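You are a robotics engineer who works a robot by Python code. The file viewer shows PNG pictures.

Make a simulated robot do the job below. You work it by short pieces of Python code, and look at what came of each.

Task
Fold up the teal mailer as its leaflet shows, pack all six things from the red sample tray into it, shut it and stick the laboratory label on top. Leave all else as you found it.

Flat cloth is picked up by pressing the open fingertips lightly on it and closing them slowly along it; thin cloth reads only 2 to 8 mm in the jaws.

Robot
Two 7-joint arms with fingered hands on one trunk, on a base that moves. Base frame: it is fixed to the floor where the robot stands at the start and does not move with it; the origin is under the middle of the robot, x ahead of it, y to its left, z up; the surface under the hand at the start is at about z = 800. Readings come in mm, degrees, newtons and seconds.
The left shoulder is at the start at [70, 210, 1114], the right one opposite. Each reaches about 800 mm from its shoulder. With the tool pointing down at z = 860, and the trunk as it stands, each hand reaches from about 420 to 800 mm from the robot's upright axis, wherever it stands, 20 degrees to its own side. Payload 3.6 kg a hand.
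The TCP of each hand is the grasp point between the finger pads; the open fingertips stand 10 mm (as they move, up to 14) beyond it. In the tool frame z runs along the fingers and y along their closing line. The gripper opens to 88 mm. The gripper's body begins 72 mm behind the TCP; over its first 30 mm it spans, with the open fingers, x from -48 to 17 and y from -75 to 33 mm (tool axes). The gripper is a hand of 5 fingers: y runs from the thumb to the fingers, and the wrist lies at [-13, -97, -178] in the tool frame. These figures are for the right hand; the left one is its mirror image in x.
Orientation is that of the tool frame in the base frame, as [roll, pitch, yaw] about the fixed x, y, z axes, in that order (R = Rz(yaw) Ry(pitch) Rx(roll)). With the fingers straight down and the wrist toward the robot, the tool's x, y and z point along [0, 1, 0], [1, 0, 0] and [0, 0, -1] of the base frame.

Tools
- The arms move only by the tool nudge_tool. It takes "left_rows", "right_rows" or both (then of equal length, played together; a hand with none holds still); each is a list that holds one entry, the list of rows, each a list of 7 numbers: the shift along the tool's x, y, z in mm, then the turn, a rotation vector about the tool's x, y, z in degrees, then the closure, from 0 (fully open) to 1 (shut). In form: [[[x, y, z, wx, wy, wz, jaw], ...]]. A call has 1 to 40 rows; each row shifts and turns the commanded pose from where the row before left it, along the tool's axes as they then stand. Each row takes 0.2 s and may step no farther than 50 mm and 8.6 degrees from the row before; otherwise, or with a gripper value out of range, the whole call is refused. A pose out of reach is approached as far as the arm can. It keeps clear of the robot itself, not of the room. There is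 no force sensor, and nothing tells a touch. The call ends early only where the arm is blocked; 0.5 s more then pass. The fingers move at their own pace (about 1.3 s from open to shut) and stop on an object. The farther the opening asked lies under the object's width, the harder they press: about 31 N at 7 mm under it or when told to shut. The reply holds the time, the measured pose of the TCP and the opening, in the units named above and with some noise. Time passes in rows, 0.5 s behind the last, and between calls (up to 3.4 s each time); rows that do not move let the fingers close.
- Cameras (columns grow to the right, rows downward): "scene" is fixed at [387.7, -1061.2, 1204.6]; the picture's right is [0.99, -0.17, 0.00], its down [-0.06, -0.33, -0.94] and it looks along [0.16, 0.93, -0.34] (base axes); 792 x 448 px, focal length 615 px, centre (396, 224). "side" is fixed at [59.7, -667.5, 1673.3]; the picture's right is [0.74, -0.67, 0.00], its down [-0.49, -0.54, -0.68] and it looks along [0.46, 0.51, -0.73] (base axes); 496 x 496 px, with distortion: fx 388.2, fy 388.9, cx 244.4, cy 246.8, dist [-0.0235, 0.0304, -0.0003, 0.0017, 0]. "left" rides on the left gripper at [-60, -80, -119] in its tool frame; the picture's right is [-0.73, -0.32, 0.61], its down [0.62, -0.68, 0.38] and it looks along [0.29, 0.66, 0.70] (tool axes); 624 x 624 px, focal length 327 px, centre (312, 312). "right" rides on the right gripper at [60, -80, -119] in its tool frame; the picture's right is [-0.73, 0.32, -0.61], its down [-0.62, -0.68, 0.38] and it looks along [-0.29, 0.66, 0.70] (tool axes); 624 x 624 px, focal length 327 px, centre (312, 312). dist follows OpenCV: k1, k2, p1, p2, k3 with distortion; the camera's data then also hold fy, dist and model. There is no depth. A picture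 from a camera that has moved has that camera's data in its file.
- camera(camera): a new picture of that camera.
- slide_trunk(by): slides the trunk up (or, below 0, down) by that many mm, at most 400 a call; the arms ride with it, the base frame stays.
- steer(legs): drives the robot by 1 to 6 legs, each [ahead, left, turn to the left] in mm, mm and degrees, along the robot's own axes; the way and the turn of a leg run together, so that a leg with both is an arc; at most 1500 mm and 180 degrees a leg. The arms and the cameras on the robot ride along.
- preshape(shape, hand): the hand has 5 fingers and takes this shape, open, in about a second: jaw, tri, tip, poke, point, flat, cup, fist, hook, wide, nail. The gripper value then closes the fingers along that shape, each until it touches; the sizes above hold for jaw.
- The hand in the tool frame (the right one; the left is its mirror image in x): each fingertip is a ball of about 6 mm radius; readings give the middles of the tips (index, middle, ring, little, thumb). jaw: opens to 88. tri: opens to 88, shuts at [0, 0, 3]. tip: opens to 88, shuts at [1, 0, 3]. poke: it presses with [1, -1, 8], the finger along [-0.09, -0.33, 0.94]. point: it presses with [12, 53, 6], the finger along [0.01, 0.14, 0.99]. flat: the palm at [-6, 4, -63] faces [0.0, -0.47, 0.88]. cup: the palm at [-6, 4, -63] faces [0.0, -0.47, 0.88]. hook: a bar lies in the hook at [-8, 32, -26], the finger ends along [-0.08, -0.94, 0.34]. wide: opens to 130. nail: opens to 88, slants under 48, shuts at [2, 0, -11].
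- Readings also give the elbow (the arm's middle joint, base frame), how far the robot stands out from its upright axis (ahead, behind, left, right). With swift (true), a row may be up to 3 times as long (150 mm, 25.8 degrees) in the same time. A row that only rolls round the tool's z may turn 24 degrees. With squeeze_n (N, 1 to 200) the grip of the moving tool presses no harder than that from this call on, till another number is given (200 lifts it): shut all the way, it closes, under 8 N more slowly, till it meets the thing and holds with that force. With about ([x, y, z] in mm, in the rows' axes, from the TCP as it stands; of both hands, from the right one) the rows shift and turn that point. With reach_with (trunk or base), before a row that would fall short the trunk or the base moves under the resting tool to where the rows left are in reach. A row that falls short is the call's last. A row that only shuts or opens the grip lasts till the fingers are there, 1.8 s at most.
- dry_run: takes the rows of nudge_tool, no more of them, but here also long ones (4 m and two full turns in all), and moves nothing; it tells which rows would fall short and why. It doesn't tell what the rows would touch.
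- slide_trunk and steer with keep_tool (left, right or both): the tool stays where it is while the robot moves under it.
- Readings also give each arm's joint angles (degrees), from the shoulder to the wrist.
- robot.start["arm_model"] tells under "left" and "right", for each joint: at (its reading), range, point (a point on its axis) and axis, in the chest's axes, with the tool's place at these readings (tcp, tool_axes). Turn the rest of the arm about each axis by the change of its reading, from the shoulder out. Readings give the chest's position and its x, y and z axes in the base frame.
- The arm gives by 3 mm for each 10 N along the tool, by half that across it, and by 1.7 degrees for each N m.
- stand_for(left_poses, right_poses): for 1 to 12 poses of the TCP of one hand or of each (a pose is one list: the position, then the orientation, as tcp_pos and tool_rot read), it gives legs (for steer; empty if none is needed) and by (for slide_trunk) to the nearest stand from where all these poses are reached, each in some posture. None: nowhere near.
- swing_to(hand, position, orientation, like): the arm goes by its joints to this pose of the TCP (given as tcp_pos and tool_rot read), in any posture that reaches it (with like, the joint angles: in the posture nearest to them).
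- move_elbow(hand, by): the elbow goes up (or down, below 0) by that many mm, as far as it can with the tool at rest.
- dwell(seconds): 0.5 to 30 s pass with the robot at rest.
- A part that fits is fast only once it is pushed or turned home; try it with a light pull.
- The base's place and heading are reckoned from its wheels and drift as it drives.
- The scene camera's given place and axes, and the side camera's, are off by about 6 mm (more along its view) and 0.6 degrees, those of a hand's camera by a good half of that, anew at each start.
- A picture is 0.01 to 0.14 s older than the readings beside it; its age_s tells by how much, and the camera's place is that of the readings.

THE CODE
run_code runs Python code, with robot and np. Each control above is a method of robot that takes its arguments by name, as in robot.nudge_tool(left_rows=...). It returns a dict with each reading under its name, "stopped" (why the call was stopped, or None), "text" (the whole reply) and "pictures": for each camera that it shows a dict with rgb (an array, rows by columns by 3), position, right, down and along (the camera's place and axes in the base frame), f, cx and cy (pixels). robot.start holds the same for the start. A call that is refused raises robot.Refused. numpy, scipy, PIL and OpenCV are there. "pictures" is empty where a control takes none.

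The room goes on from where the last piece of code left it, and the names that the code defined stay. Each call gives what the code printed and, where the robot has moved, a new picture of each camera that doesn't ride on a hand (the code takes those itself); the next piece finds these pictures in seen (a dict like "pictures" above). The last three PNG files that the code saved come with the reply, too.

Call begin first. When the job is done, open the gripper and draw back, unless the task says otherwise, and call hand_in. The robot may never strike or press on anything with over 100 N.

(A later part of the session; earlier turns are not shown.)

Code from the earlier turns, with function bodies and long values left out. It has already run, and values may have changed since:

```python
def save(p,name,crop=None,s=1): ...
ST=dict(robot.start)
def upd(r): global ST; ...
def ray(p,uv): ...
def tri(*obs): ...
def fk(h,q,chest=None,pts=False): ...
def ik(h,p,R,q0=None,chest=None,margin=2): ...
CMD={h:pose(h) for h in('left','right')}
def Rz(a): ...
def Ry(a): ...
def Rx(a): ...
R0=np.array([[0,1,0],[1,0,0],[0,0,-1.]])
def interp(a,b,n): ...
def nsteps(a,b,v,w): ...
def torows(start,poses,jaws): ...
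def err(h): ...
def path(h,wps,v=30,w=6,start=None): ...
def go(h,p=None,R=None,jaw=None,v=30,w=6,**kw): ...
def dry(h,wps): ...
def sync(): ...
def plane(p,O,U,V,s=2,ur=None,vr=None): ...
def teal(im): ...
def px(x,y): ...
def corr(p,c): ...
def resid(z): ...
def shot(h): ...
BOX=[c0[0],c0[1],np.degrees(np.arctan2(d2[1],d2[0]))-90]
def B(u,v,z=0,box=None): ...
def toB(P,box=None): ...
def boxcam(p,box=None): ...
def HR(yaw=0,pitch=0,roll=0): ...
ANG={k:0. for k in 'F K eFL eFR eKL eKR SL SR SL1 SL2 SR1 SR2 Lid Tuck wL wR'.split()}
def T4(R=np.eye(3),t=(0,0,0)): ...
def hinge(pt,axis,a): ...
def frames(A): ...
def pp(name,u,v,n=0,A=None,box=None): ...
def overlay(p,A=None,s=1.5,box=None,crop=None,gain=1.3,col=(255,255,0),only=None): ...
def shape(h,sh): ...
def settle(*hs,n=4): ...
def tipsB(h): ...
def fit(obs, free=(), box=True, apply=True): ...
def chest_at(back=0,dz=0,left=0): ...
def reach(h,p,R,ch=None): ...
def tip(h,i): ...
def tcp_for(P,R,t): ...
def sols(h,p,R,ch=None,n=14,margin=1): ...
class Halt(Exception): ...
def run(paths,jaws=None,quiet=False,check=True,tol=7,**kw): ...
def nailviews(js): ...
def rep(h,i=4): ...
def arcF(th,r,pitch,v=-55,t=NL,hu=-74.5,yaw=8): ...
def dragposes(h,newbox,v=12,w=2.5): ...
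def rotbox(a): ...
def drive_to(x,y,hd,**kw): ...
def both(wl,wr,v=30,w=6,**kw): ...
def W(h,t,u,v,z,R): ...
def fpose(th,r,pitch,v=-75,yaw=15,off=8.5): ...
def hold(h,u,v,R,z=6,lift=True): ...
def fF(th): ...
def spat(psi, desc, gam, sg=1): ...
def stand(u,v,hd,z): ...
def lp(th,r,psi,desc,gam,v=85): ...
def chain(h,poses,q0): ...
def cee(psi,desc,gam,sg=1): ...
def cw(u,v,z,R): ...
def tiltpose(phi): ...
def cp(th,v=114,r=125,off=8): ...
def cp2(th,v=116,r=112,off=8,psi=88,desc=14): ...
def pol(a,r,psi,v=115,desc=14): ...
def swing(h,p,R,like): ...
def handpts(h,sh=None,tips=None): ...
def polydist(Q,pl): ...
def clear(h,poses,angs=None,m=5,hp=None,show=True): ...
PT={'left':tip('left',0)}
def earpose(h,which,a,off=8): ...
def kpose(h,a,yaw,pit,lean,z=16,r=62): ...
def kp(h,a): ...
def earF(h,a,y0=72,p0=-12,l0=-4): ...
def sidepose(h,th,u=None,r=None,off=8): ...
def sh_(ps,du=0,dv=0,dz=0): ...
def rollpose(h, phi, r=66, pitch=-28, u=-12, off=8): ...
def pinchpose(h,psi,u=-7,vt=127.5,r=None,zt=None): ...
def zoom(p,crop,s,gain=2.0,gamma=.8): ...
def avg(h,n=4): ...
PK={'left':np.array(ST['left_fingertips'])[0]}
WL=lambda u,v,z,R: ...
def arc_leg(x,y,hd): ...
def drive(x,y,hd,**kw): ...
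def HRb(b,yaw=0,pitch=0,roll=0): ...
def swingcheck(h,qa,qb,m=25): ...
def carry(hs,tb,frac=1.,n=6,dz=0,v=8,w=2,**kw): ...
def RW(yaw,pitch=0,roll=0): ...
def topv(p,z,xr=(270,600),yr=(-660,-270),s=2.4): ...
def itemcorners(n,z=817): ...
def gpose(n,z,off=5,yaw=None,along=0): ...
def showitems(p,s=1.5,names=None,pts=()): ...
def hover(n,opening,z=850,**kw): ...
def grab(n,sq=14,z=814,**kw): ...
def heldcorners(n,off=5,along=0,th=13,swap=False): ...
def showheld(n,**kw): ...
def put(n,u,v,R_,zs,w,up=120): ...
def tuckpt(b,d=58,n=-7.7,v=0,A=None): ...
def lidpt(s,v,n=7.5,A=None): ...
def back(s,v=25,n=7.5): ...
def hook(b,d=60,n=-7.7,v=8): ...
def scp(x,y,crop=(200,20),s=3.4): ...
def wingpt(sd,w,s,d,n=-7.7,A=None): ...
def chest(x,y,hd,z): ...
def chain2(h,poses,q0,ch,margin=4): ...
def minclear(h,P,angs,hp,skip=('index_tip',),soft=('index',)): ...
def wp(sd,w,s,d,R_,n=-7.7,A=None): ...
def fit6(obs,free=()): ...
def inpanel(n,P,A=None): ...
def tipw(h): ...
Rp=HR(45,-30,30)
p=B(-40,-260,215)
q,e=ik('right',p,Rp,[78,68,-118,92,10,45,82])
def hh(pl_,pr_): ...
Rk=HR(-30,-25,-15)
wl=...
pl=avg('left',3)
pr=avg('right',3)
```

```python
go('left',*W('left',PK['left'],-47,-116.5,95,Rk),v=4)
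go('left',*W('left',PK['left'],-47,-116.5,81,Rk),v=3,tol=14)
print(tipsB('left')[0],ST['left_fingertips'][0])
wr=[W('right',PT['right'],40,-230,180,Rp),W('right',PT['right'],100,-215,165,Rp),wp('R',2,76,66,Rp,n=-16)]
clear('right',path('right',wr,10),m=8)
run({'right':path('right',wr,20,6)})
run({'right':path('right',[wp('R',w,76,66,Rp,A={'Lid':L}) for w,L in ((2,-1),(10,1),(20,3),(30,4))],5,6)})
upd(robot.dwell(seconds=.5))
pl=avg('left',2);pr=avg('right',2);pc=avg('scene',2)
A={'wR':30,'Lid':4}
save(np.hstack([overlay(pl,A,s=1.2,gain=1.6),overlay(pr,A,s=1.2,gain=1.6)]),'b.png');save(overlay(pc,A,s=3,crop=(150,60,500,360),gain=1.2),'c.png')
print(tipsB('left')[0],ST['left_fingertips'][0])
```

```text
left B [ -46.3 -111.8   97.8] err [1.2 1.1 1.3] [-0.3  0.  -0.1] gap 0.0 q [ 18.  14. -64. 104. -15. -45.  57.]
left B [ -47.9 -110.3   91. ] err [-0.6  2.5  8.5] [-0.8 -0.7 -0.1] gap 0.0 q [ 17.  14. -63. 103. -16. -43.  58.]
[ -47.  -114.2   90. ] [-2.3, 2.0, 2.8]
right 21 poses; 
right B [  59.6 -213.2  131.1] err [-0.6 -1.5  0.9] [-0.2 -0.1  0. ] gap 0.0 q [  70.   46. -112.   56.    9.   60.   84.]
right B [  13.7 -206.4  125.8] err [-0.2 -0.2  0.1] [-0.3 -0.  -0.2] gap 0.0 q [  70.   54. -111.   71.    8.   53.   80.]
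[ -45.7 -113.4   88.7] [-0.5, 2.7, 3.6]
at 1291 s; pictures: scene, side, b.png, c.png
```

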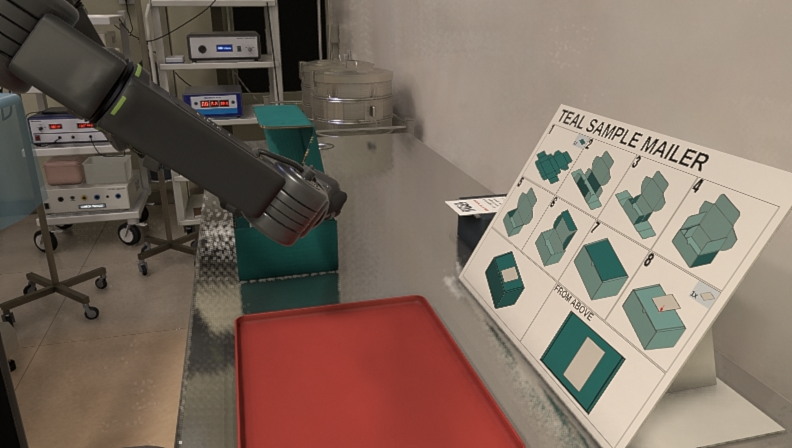

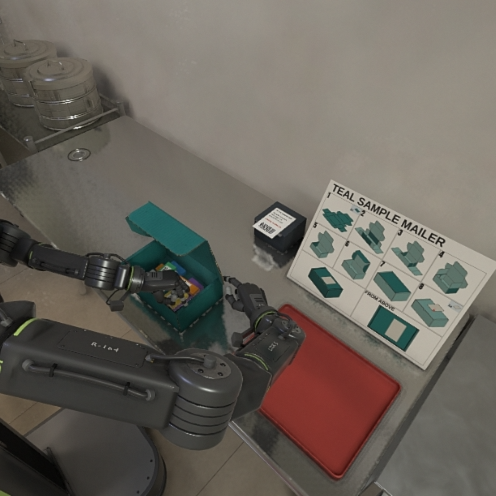

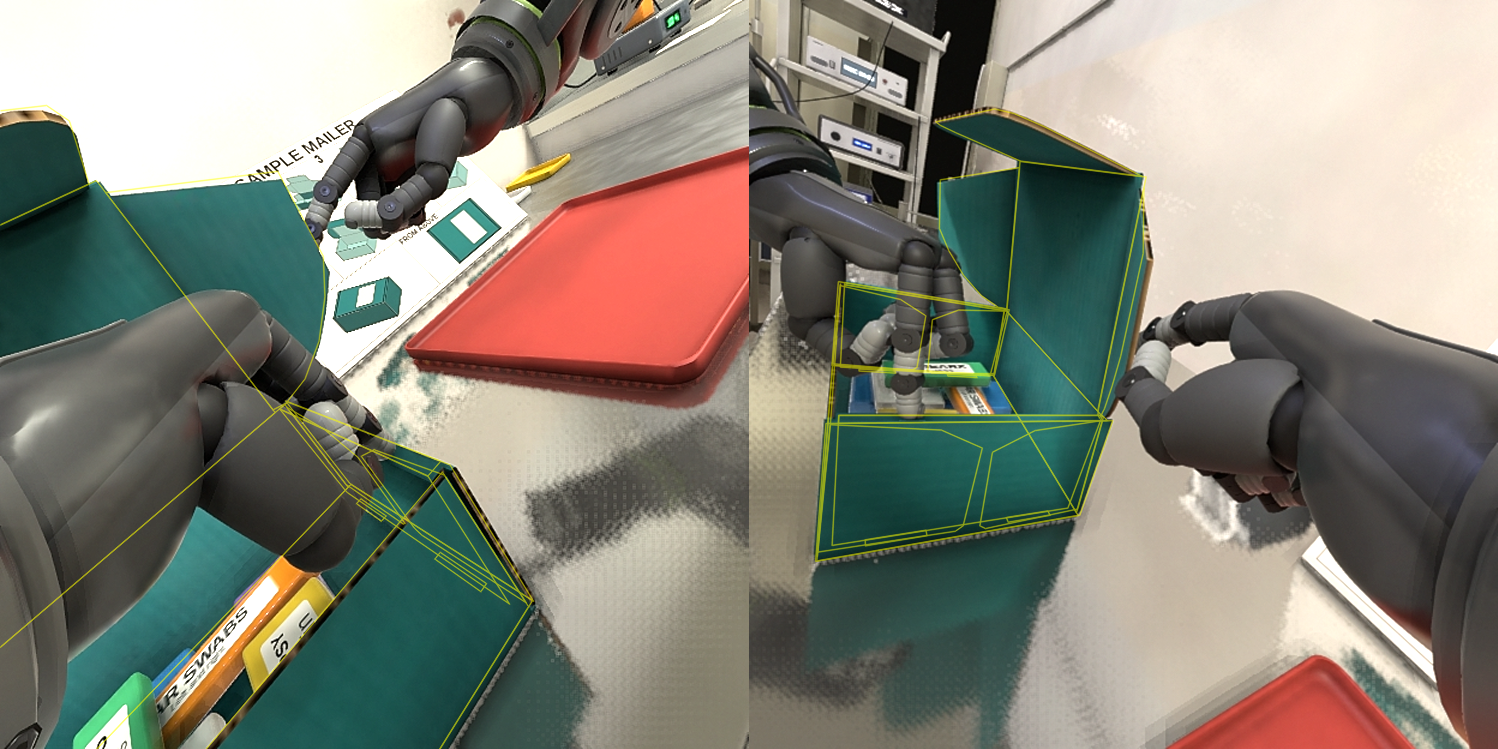

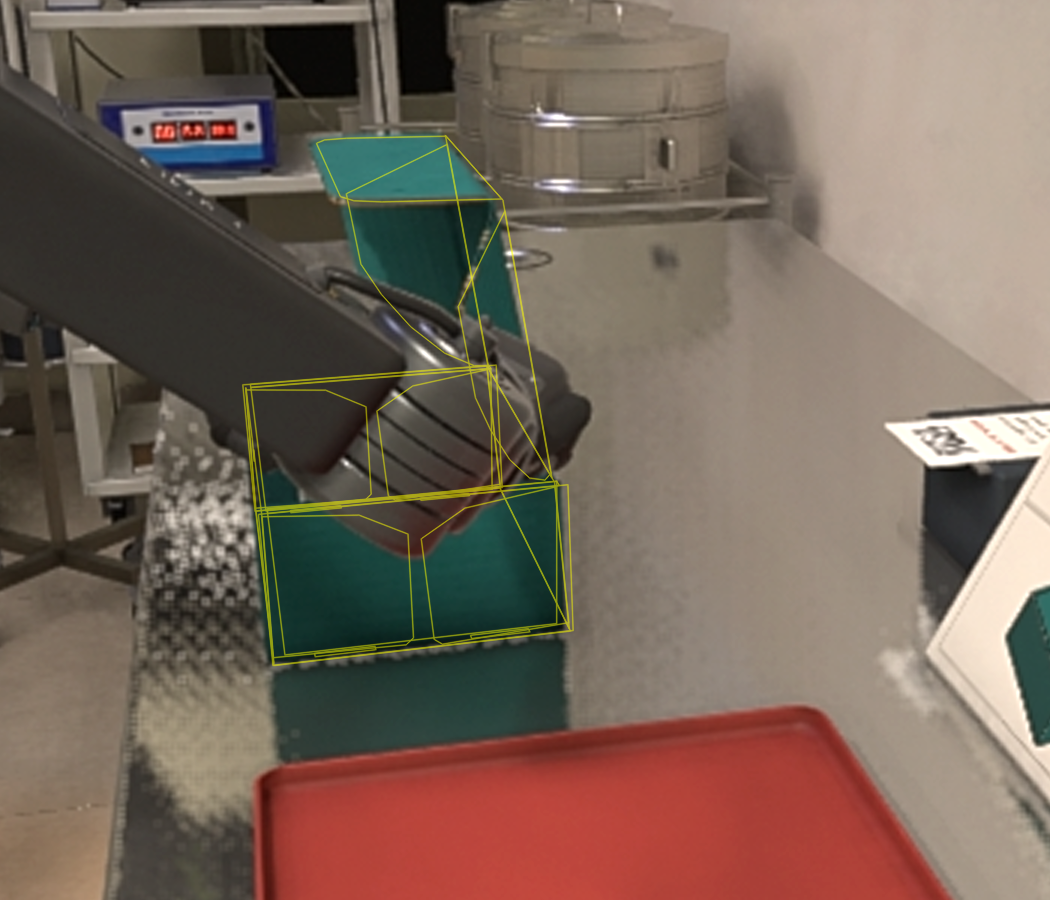

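```python
run({'right':path('right',[wp('R',w,76,65,Rp,A={'Lid':L}) for w,L in ((42,4),(55,4),(68,3),(80,2),(90,1))],6,6)})
upd(robot.dwell(seconds=.5))
pl=avg('left',2);pr=avg('right',2)
A={'wR':90,'Lid':1}
save(np.hstack([overlay(pl,A,s=1.2,gain=1.6),overlay(pr,A,s=1.2,gain=1.6)]),'b.png')
run({'right':path('right',[wp('R',w,76,65,Rp,A={'Lid':L}) for w,L in ((78,1),(65,0),(54,0),(42,0))],8,6)})
print(tipsB('left')[0],ST['left_fingertips'][0])
go('left',*W('left',PK['left'],-47,-116,105,Rk),v=5,tol=14)
go('left',*W('left',PK['left'],-75,-60,135,Rk),v=25)
pl=avg('left',2);pr=avg('right',2)
A={'wR':57,'Lid':0}
save(np.hstack([overlay(pl,A,s=1.2,gain=1.6),overlay(pr,A,s=1.2,gain=1.6)]),'c.png')
```

```text
right B [ -22.7 -153.4  126.2] err [-1.8 -0.6  1.6] [-0.2 -0.2 -0.1] gap 0.0 q [  68.   58. -110.   87.    8.   41.   77.]
right B [   6.6 -200.2  127.6] err [-0.9 -1.6  0.2] [-0.2  0.   0. ] gap 0.0 q [  69.   56. -110.   74.    7.   51.   80.]
[ -47.1 -113.8   89.5] [-2.0, 1.8, 2.5]
left B [ -45.4 -109.2  106.8] err [1.9 3.3 0.3] [ 0.1 -0.2  0. ] gap 0.0 q [ 18.  14. -63. 106. -14. -47.  56.]
left B [-75.6 -53.  135.7] err [-0.4  3.3 -0.8] [-0.  -0.1 -0.1] gap 0.0 q [ 15.  24. -62. 122. -12. -52.  55.]
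at 1299 s; pictures: scene, side, b.png, c.png
```

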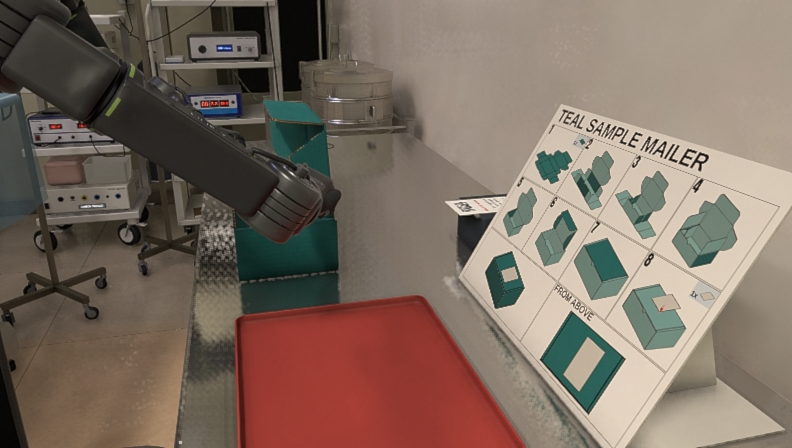

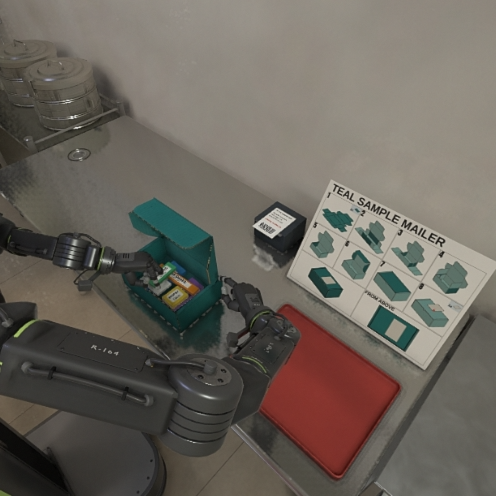

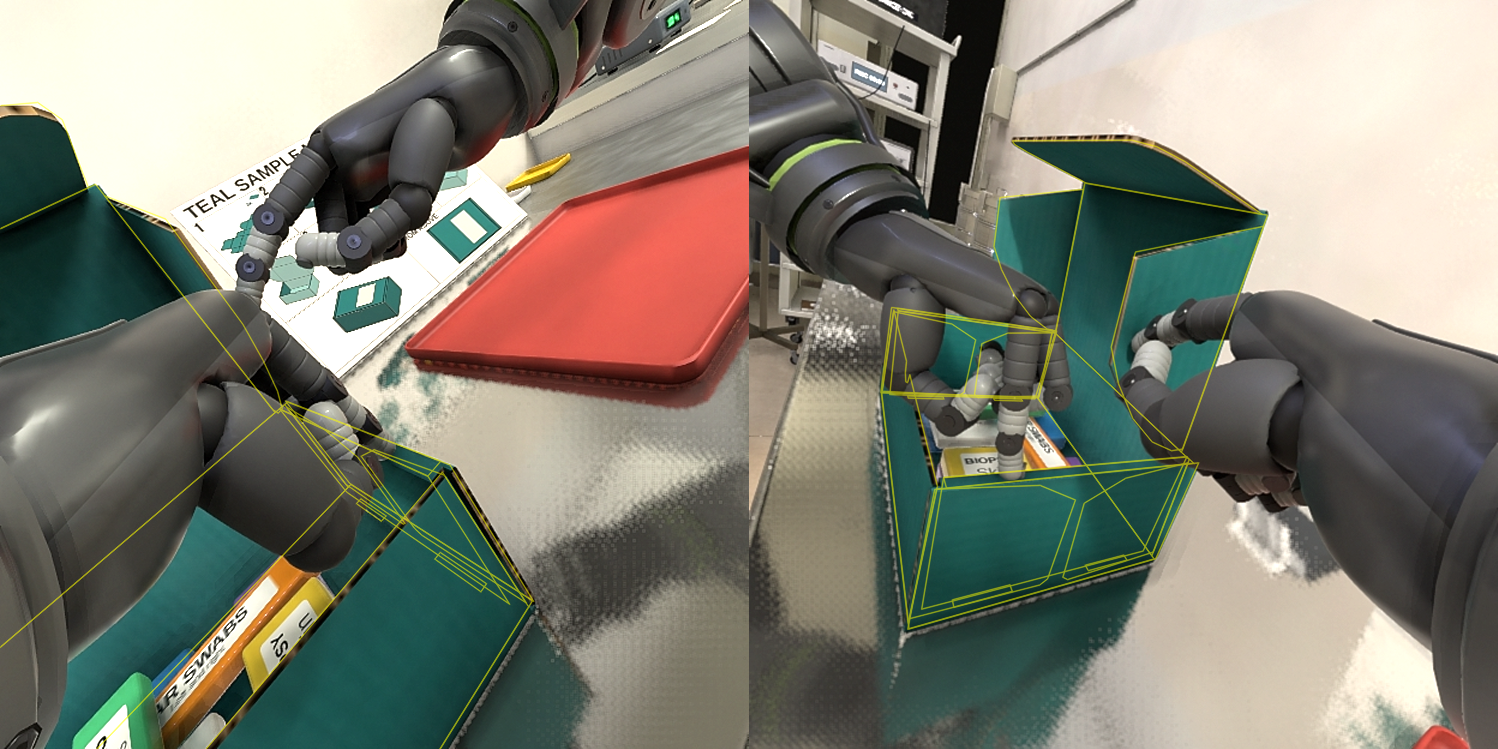

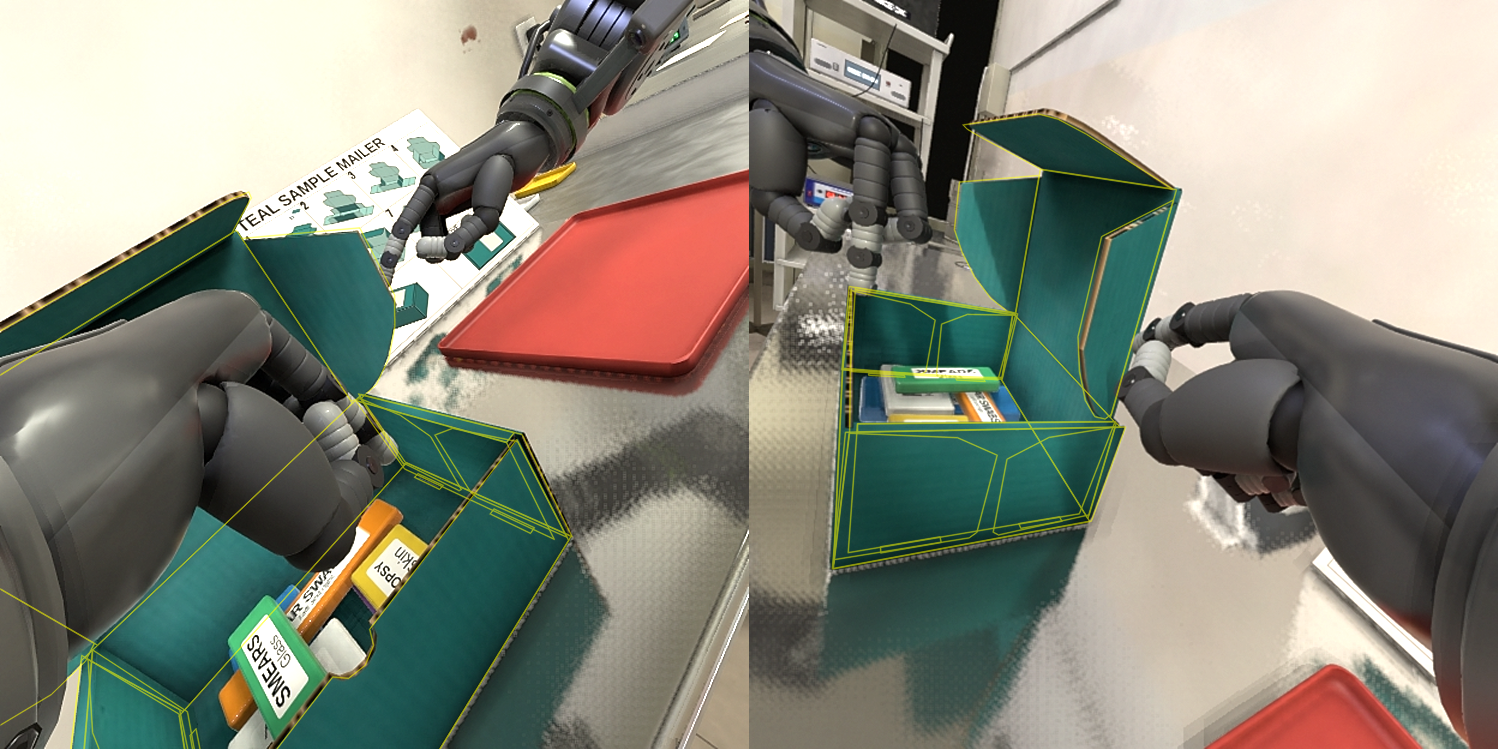

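```python
ANG['wR']=57;ANG['Lid']=-.5
Rw=HR(-45,-30,-30);Rp=HR(45,-30,30)
wl=[W('left',PK['left'],-90,120,160,Rk),(B(-50,220,175),Rw)]
clear('left',path('left',wl),m=15)
run({'left':path('left',wl,25,6)})
shape('left','point')
go('right',*wp('R',45,112,34,Rp,n=-10),v=15)
go('left',*wp('L',45,112,34,Rw,n=-10),v=15)
settle('left','right')
print(ST['left_fingertips'][0],ST['right_fingertips'][0])
Ls=[0,15,30,45,55]
for sd,h,R_ in (('L','left',Rw),('R','right',Rp)):
    P=[wp(sd,94,115-.4*L,30,R_,A={'Lid':L}) for L in Ls]
    clear(h,P,[{'Lid':L,'wL':94,'wR':94} for L in Ls],m=12)
    print(chain(h,P[::2],ST[h+'_joint angles']))
pl=avg('left',3);pr=avg('right',3)
save(overlay(pl,s=1.6,gain=1.6),'a.png');save(overlay(pr,s=1.6,gain=1.6),'b.png')
```

```text
left 12 poses; 
left B [-48.3 223.4 172.3] err [ 1.3  3.6 -2.7] [ 0.2 -0.1  0.1] gap 0.0 q [ 29.  80. -67. 112.  -4.  28.  85.]
right B [  27.6 -176.1  164.8] err [0.3 0.3 0.1] [-0.4 -0.   0. ] gap 0.0 q [  76.   55. -112.   79.    6.   47.   85.]
left B [ 27.6 178.1 163.6] err [ 1.8  1.8 -0.7] [ 0.  -0.1 -0. ] gap 80.7 q [ 43.  65. -73.  99. -17.  28. 101.]
[-11.1, 52.3, -0.3] [12.3, 52.7, -0.3]
left 5 poses; index_tip/wL:1.5@4, index/wL:3.7@4
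[(array([ 44.,  65., -75., 104., -19.,  21., 102.]), np.float64(0.0), array([-229.,  512.,  364.]), array([-30., 333., 246.])), (array([ 29.,  64., -68., 106., -15.,  20.,  90.]), np.float64(0.0), array([-258.,  515.,  341.]), array([-75., 333., 202.])), (array([ 22.,  60., -65., 100., -13.,  23.,  83.]), np.float64(0.0), array([-268.,  502.,  312.]), array([-88., 333., 156.]))]
right 5 poses; index_tip/wR:0.5@4, index/wR:2.8@4
[(array([  75.,   56., -112.,   85.,    7.,   42.,   84.]), np.float64(0.0), array([-254., -416.,  414.]), array([ -28., -333.,  246.])), (array([  67.,   59., -111.,   89.,    9.,   40.,   75.]), np.float64(0.0), array([-276., -423.,  394.]), array([ -73., -333.,  202.])), (array([  60.,   56., -109.,   83.,   11.,   42.,   68.]), np.float64(0.0), array([-274., -412.,  367.]), array([ -86., -333.,  156.]))]
at 1310 s; pictures: scene, side, a.png, b.png
```

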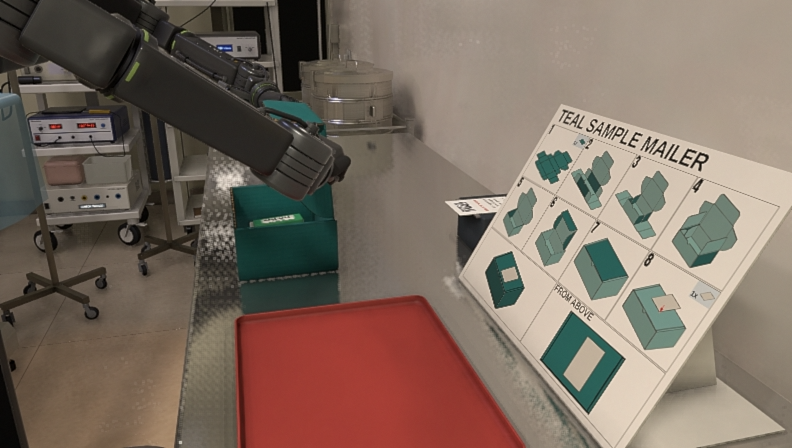

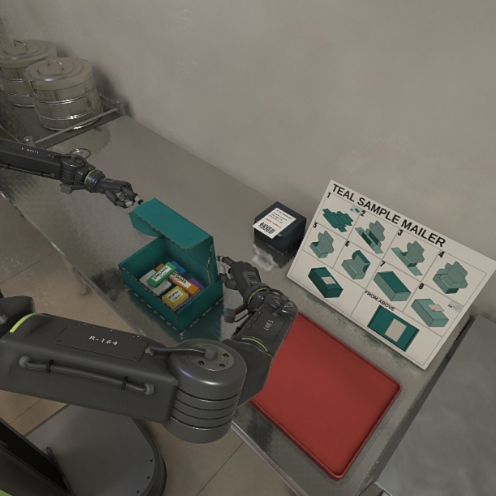

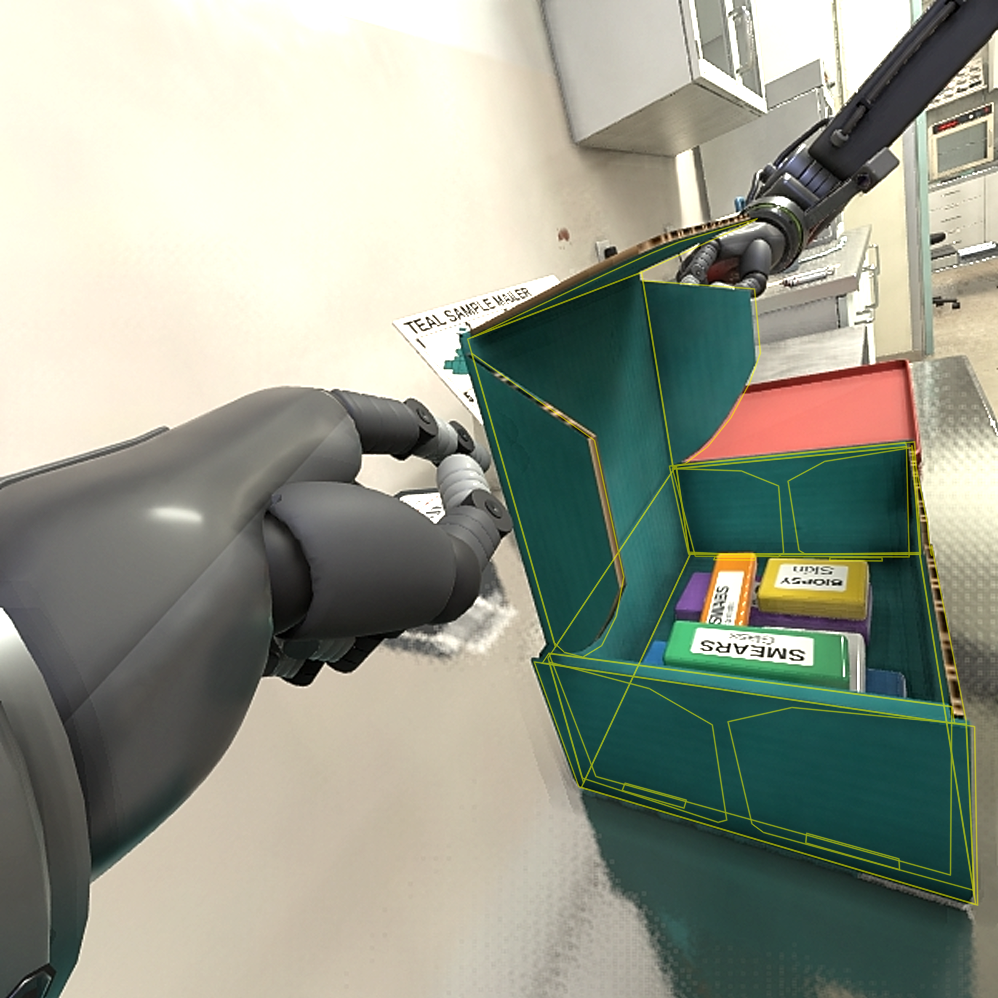

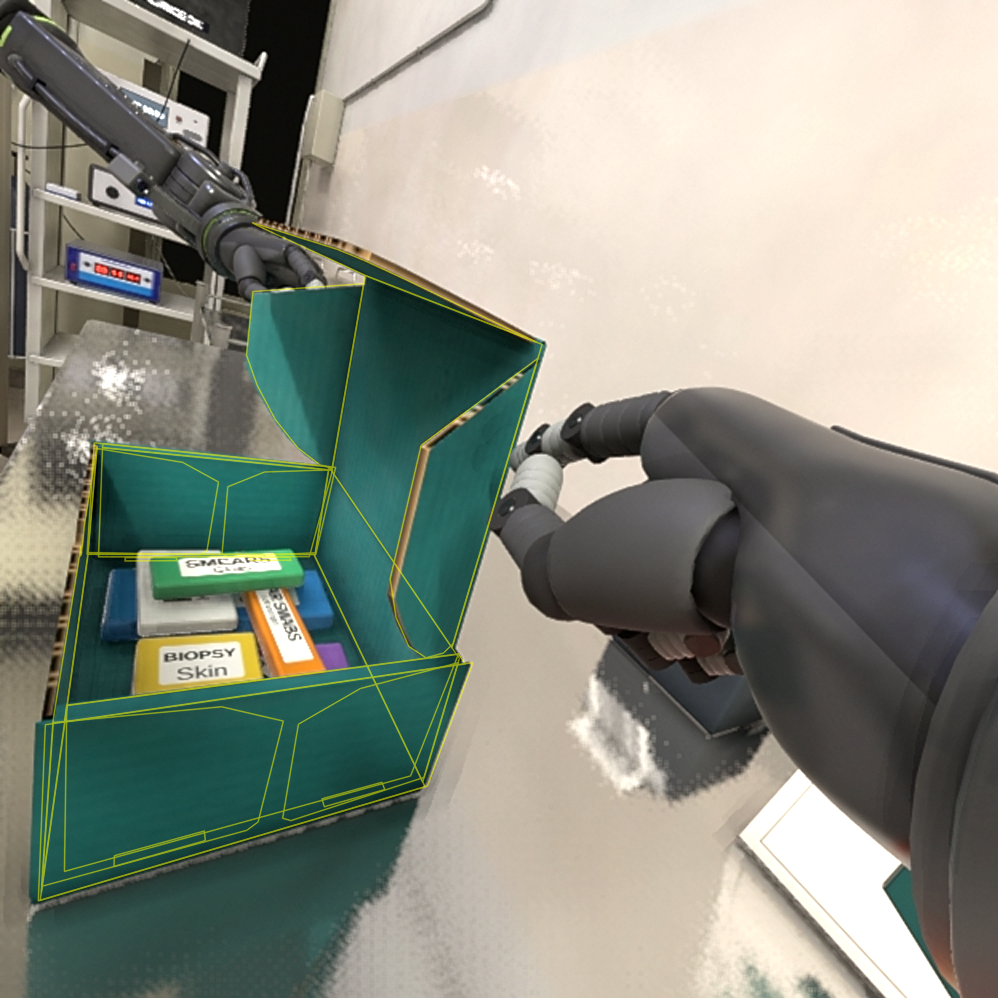

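```python
PT['left']=np.array([-11.2,53.,0]);PT['right']=np.array([12.3,52.6,0])
def wings(seq,v=4,**kw):
    return both([wp('L',w,s,d,Rw,A={'Lid':L}) for w,s,d,L in seq],[wp('R',w,s,d,Rp,A={'Lid':L}) for w,s,d,L in seq],v,6,**kw)
def look(A=None,n=2):
    global pl,pr,pc
    pl=avg('left',n);pr=avg('right',n);pc=avg('scene',n)
    save(np.hstack([overlay(pl,A,s=1.3,gain=1.6),overlay(pr,A,s=1.3,gain=1.6)]),'b.png');save(overlay(pc,A,s=3,crop=(150,60,500,360),gain=1.2),'c.png')
wings([(57,118,32,0),(70,118,32,0),(82,118,32,1),(93,117,32,2)])
upd(robot.dwell(seconds=.5))
print(tipsB('left')[0],tipsB('right')[0])
look({'wL':93,'wR':93,'Lid':2})
```

```text
left B [  6.9 151.3 165.9] err [ 1.4  0.6 -1.1] [-0.5  0.1  0.2] gap 80.7 q [ 42.  66. -74. 105. -18.  21. 101.]
right B [   8.  -153.3  166.7] err [ 1.8 -2.  -0. ] [ 0.4 -0.1 -0.1] gap 80.8 q [  75.   58. -112.   87.    7.   41.   84.]
[ 30.2 114.9 196.5] [  30.6 -116.3  198.6]
at 1314 s; pictures: scene, side, b.png, c.png
```

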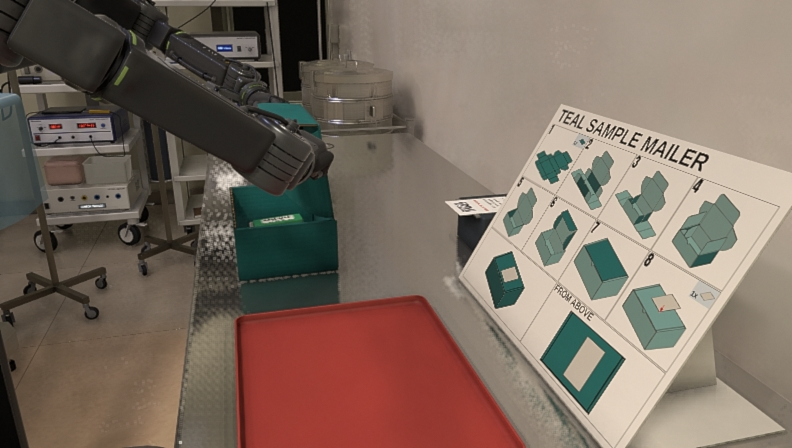

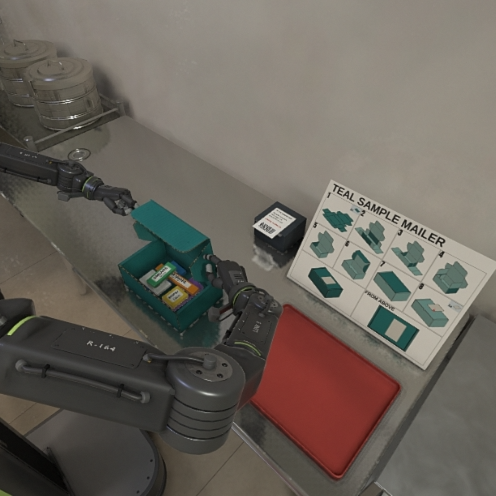

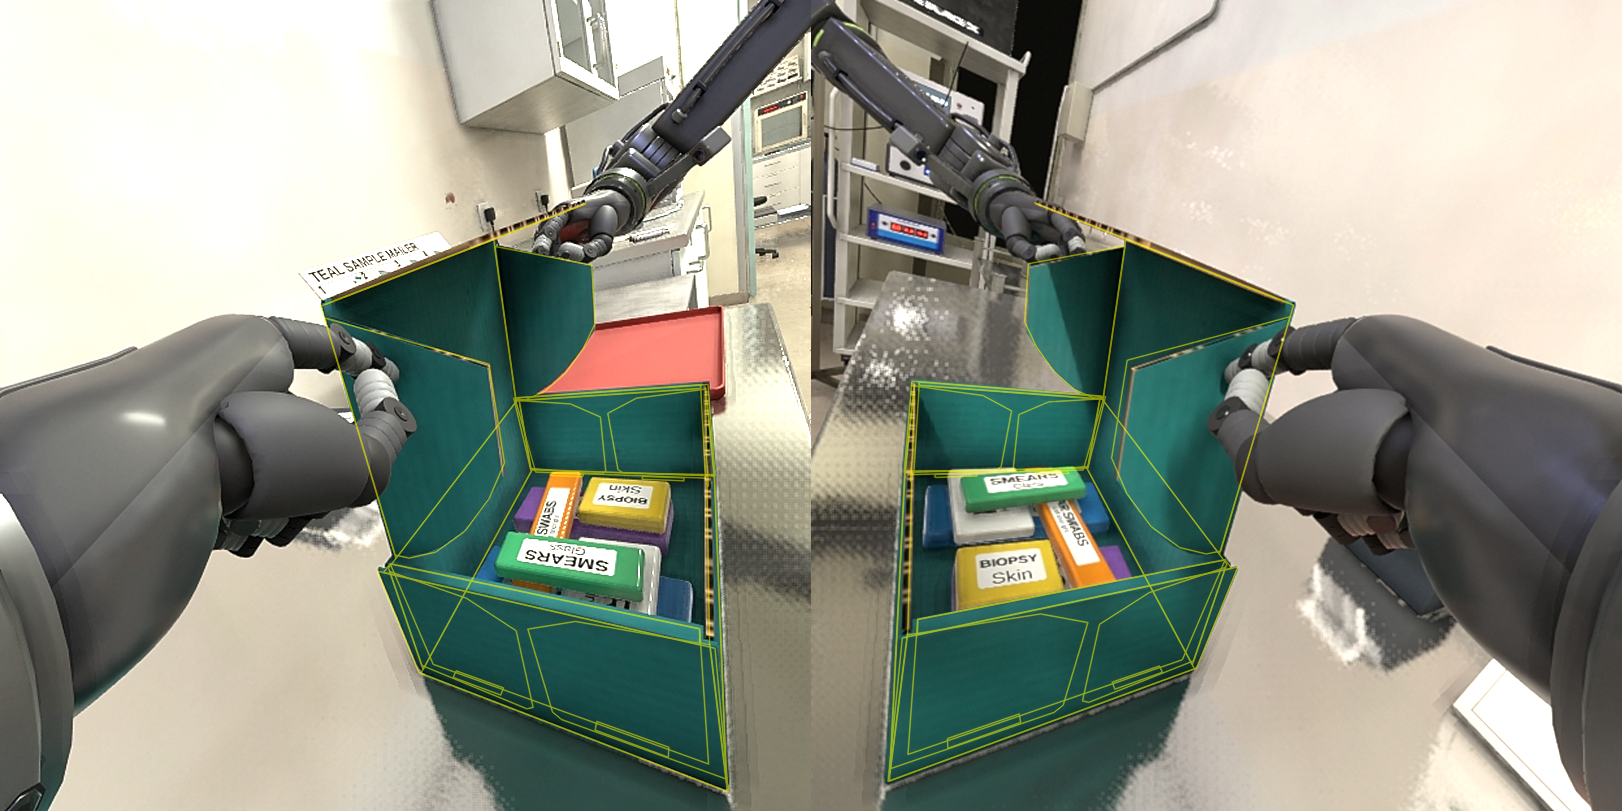

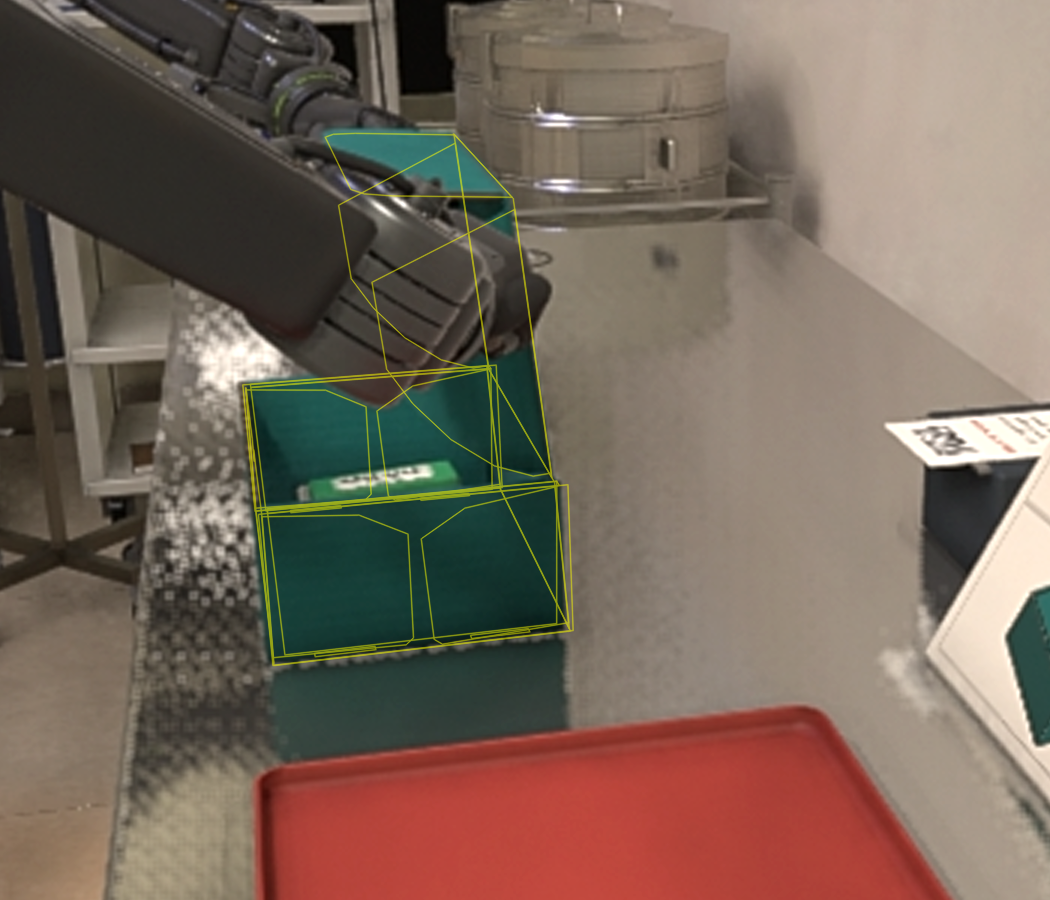

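```python
def wings(seq,v=4,dw=(0,2),**kw):
    return both([wp('L',w+dw[0],s,d,Rw,A={'Lid':L}) for w,s,d,L in seq],[wp('R',w+dw[1],s,d,Rp,A={'Lid':L}) for w,s,d,L in seq],v,6,**kw)
wings([(94.5,116,32,2),(94.5,112,32,8),(94.5,107,32,14)],v=3)
upd(robot.dwell(seconds=.5))
print(tipsB('left')[0],tipsB('right')[0])
look({'wL':93,'wR':93,'Lid':14})
```

```text
left B [-14.3 149.7 145.2] err [ 0.1 -0.3 -0.7] [-0.6  0.   0.1] gap 0.0 q [ 35.  65. -71. 106. -16.  20.  95.]
right B [ -12.3 -151.2  148. ] err [ 1.4 -2.   2.4] [ 0.2 -0.2 -0.1] gap 0.0 q [  71.   59. -111.   89.    7.   40.   79.]
[  8.5 112.7 177. ] [  10.7 -114.3  179.7]
at 1317 s; pictures: scene, side, b.png, c.png
```

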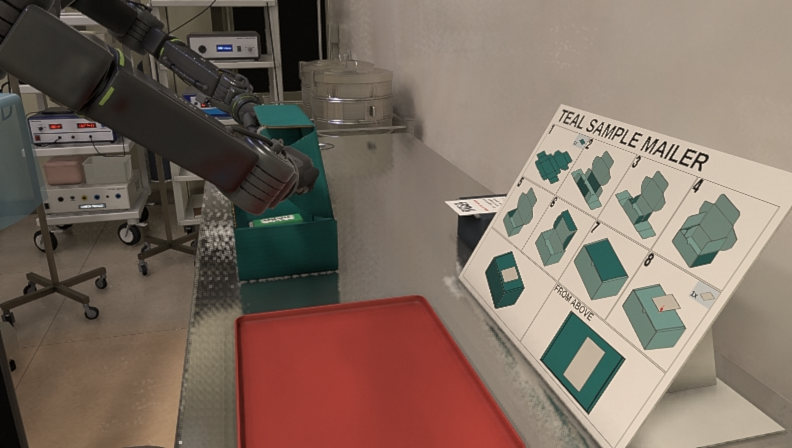

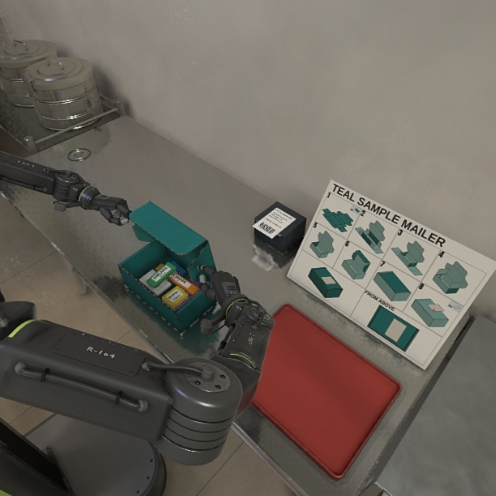

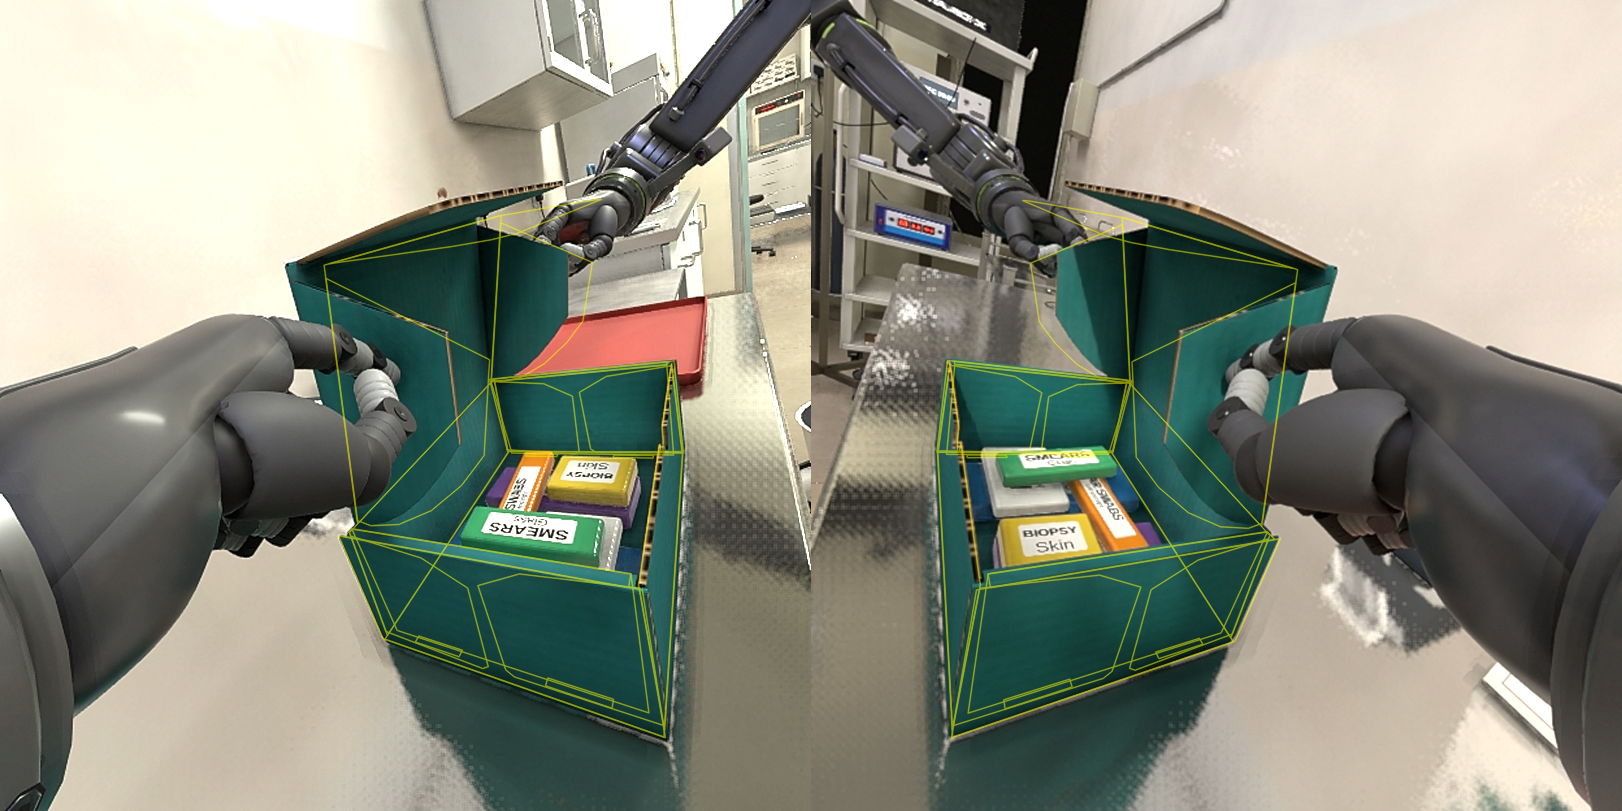

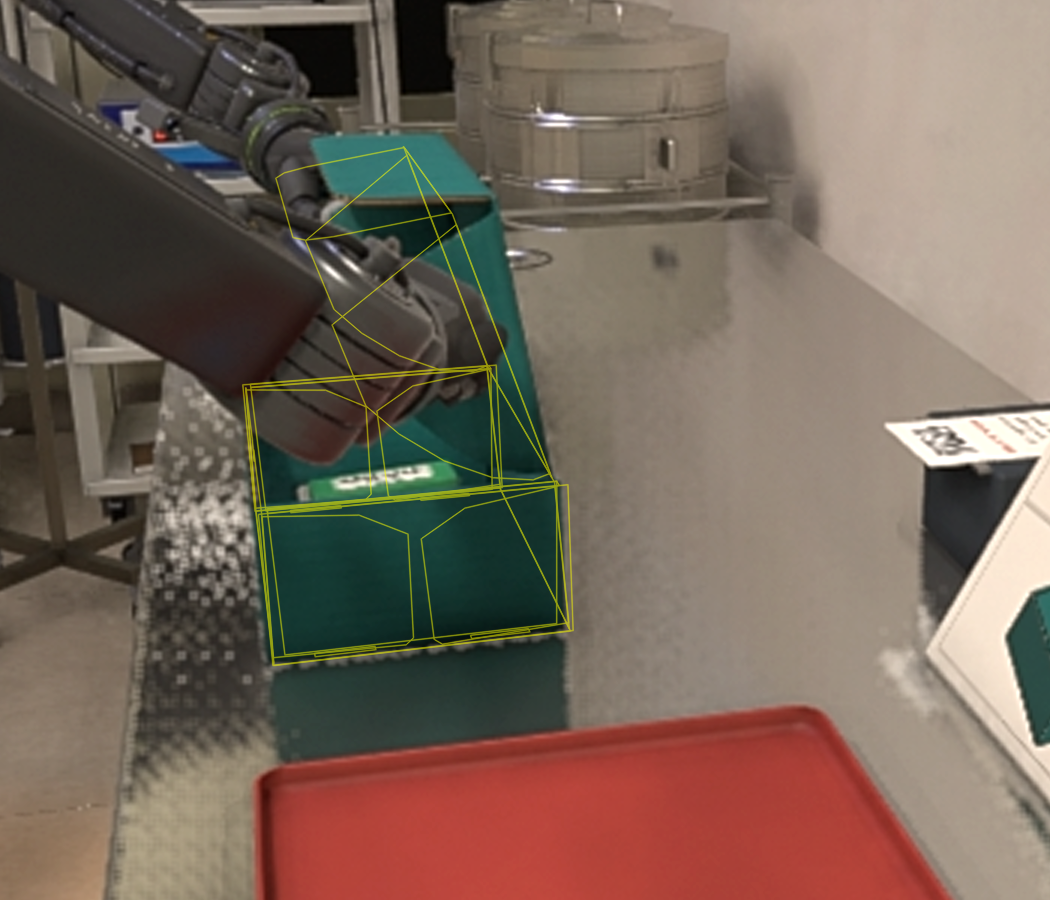

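```python
wings([(85,108,45,5),(70,108,45,2),(50,108,45,0),(40,108,48,0)],v=6,dw=(0,0))
go('left',*sh_(CMD['left'],-10,45,45),v=20)
shape('left','jaw')
go('left',jaw=.33);upd(robot.dwell(seconds=1.5))
TL=np.array(ST['left_fingertips']);print(TL,ST['left_finger_gap'])
CROOK=np.array([-8,19,-58.])
def straddle(L,yaw=-38,pit=0,rol=-12,ds=0,dn=0,dv=0,w=93):
    A={'Lid':L};t=ANG['K']+L-90
    R_=Rz(BOX[2])@Ry(-t)@Rz(-BOX[2])@HR(yaw,0,0)
    R_=Rz(BOX[2])@Ry(-t+pit)@Rx(rol)@Rz(yaw)@R0
    p=lidpt(149.5+ds,90,-1.5+dn,A)-R_@CROOK
    x=inpanel('wL',p+R_@TL[4],{**A,'wL':w})
    p=p+(B(0,1,0)-B(0,0,0))*(x[2]+8.5+dv)
    return p,R_
for yaw,pit,rol in ((-30,0,-10),(-40,0,-12),(-40,0,-20),(-50,0,-15),(-40,10,-15),(-40,-10,-15)):
    P=straddle(2,yaw,pit,rol);A={'Lid':2,'wL':93}
    print(yaw,pit,rol,'thumb',inpanel('wL',P[0]+P[1]@TL[4],A)-[160.5,107.5,0],'crook',inpanel('Lid',P[0]+P[1]@CROOK,A),'idx',inpanel('Lid',P[0]+P[1]@TL[0],A))
    clear('left',[P],[A],m=8)
look({'Lid':0,'wL':60,'wR':60})
```

```text
left B [ 17.6 187.7 157.8] err [ 0.2  1.2 -2.1] [-0.4  0.   0.1] gap 0.0 q [ 40.  67. -71. 100. -15.  28.  98.]
right B [  18.3 -188.1  161.1] err [ 0.1 -1.3  1.5] [ 0.3 -0.1  0.1] gap 0.0 q [  74.   57. -111.   79.    6.   49.   84.]
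left B [  9.3 231.3 204.8] err [ 2.1 -0.1 -0.1] [-0.4  0.   0.1] gap 0.0 q [ 41.  77. -69. 104. -13.  33. 100.]
left B [  7.3 232.3 203.7] err [ 0.   0.7 -1.2] [-0.4  0.   0.1] gap 59.8 q [ 41.  77. -69. 104. -13.  33. 100.]
[[ -5.2  34.4   2.8]
 [  8.7  35.1   2.8]
 [ 23.6  35.7   0.2]
 [ 34.4  37.3 -11.1]
 [  0.  -36.2   2.9]] 59.8
-30 0 -10 thumb [83.5 41.9 -8.5] crook [310.   90.4  -1.5] idx [251.   74.6 -16.2]
left 1 poses; thumb_tip/wL:0.0@0, thumb/wL:0.2@0, thumb/Tuck:1.4@0, palm/Tuck:3.3@0, palm/Lid:3.7@0, index/Lid:4.4@0, index/Tuck:4.4@0
-40 0 -12 thumb [81.3 35.2 -8.5] crook [310.   86.1  -1.5] idx [252.1  65.9 -15.1]
left 1 poses; thumb_tip/wL:-0.0@0, thumb/wL:0.4@0, index/Lid:3.0@0, index/Tuck:3.0@0, palm/Tuck:3.1@0, palm/Lid:3.3@0, thumb/Tuck:3.3@0, index_tip/Lid:7.6@0
-40 0 -20 thumb [78.  35.2 -8.5] crook [310.   95.9  -1.5] idx [255.5  67.8 -15.1]
left 1 poses; thumb_tip/wL:0.0@0, thumb/wL:1.3@0, palm/Lid:1.7@0, palm/Tuck:2.1@0, index/Lid:3.3@0, index/Tuck:3.3@0, palm/wL:7.2@0, index_tip/Lid:7.6@0
-50 0 -15 thumb [78.4 27.4 -8.5] crook [310.   84.5  -1.5] idx [253.9  59.1 -13.5]
left 1 poses; thumb_tip/wL:-0.0@0, thumb/wL:0.7@0, index/Lid:1.3@0, index/Tuck:1.3@0, palm/Tuck:2.6@0, palm/Lid:2.7@0, index_tip/Lid:6.0@0, thumb/Tuck:6.8@0
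-40 10 -15 thumb [87.4 46.8 -8.5] crook [310.   89.1  -1.5] idx [251.8  65.9  -5. ]
left 1 poses; index_tip/Lid:-2.5@0, thumb_tip/wL:-0.0@0, index/Lid:0.2@0, thumb/wL:0.7@0, palm/Lid:2.9@0, index/Tuck:2.9@0, palm/Tuck:2.9@0, middle_tip/Lid:6.4@0, thumb/Tuck:7.1@0
-40 -10 -15 thumb [74.5 22.6 -8.5] crook [310.   90.4  -1.5] idx [256.5  67.2 -24.7]
left 1 poses; thumb_tip/wL:0.0@0, thumb/wL:0.8@0, palm/Tuck:1.5@0, palm/Lid:2.4@0, index/Lid:3.3@0, index/Tuck:3.3@0
at 1325 s; pictures: scene, side, b.png, c.png
```

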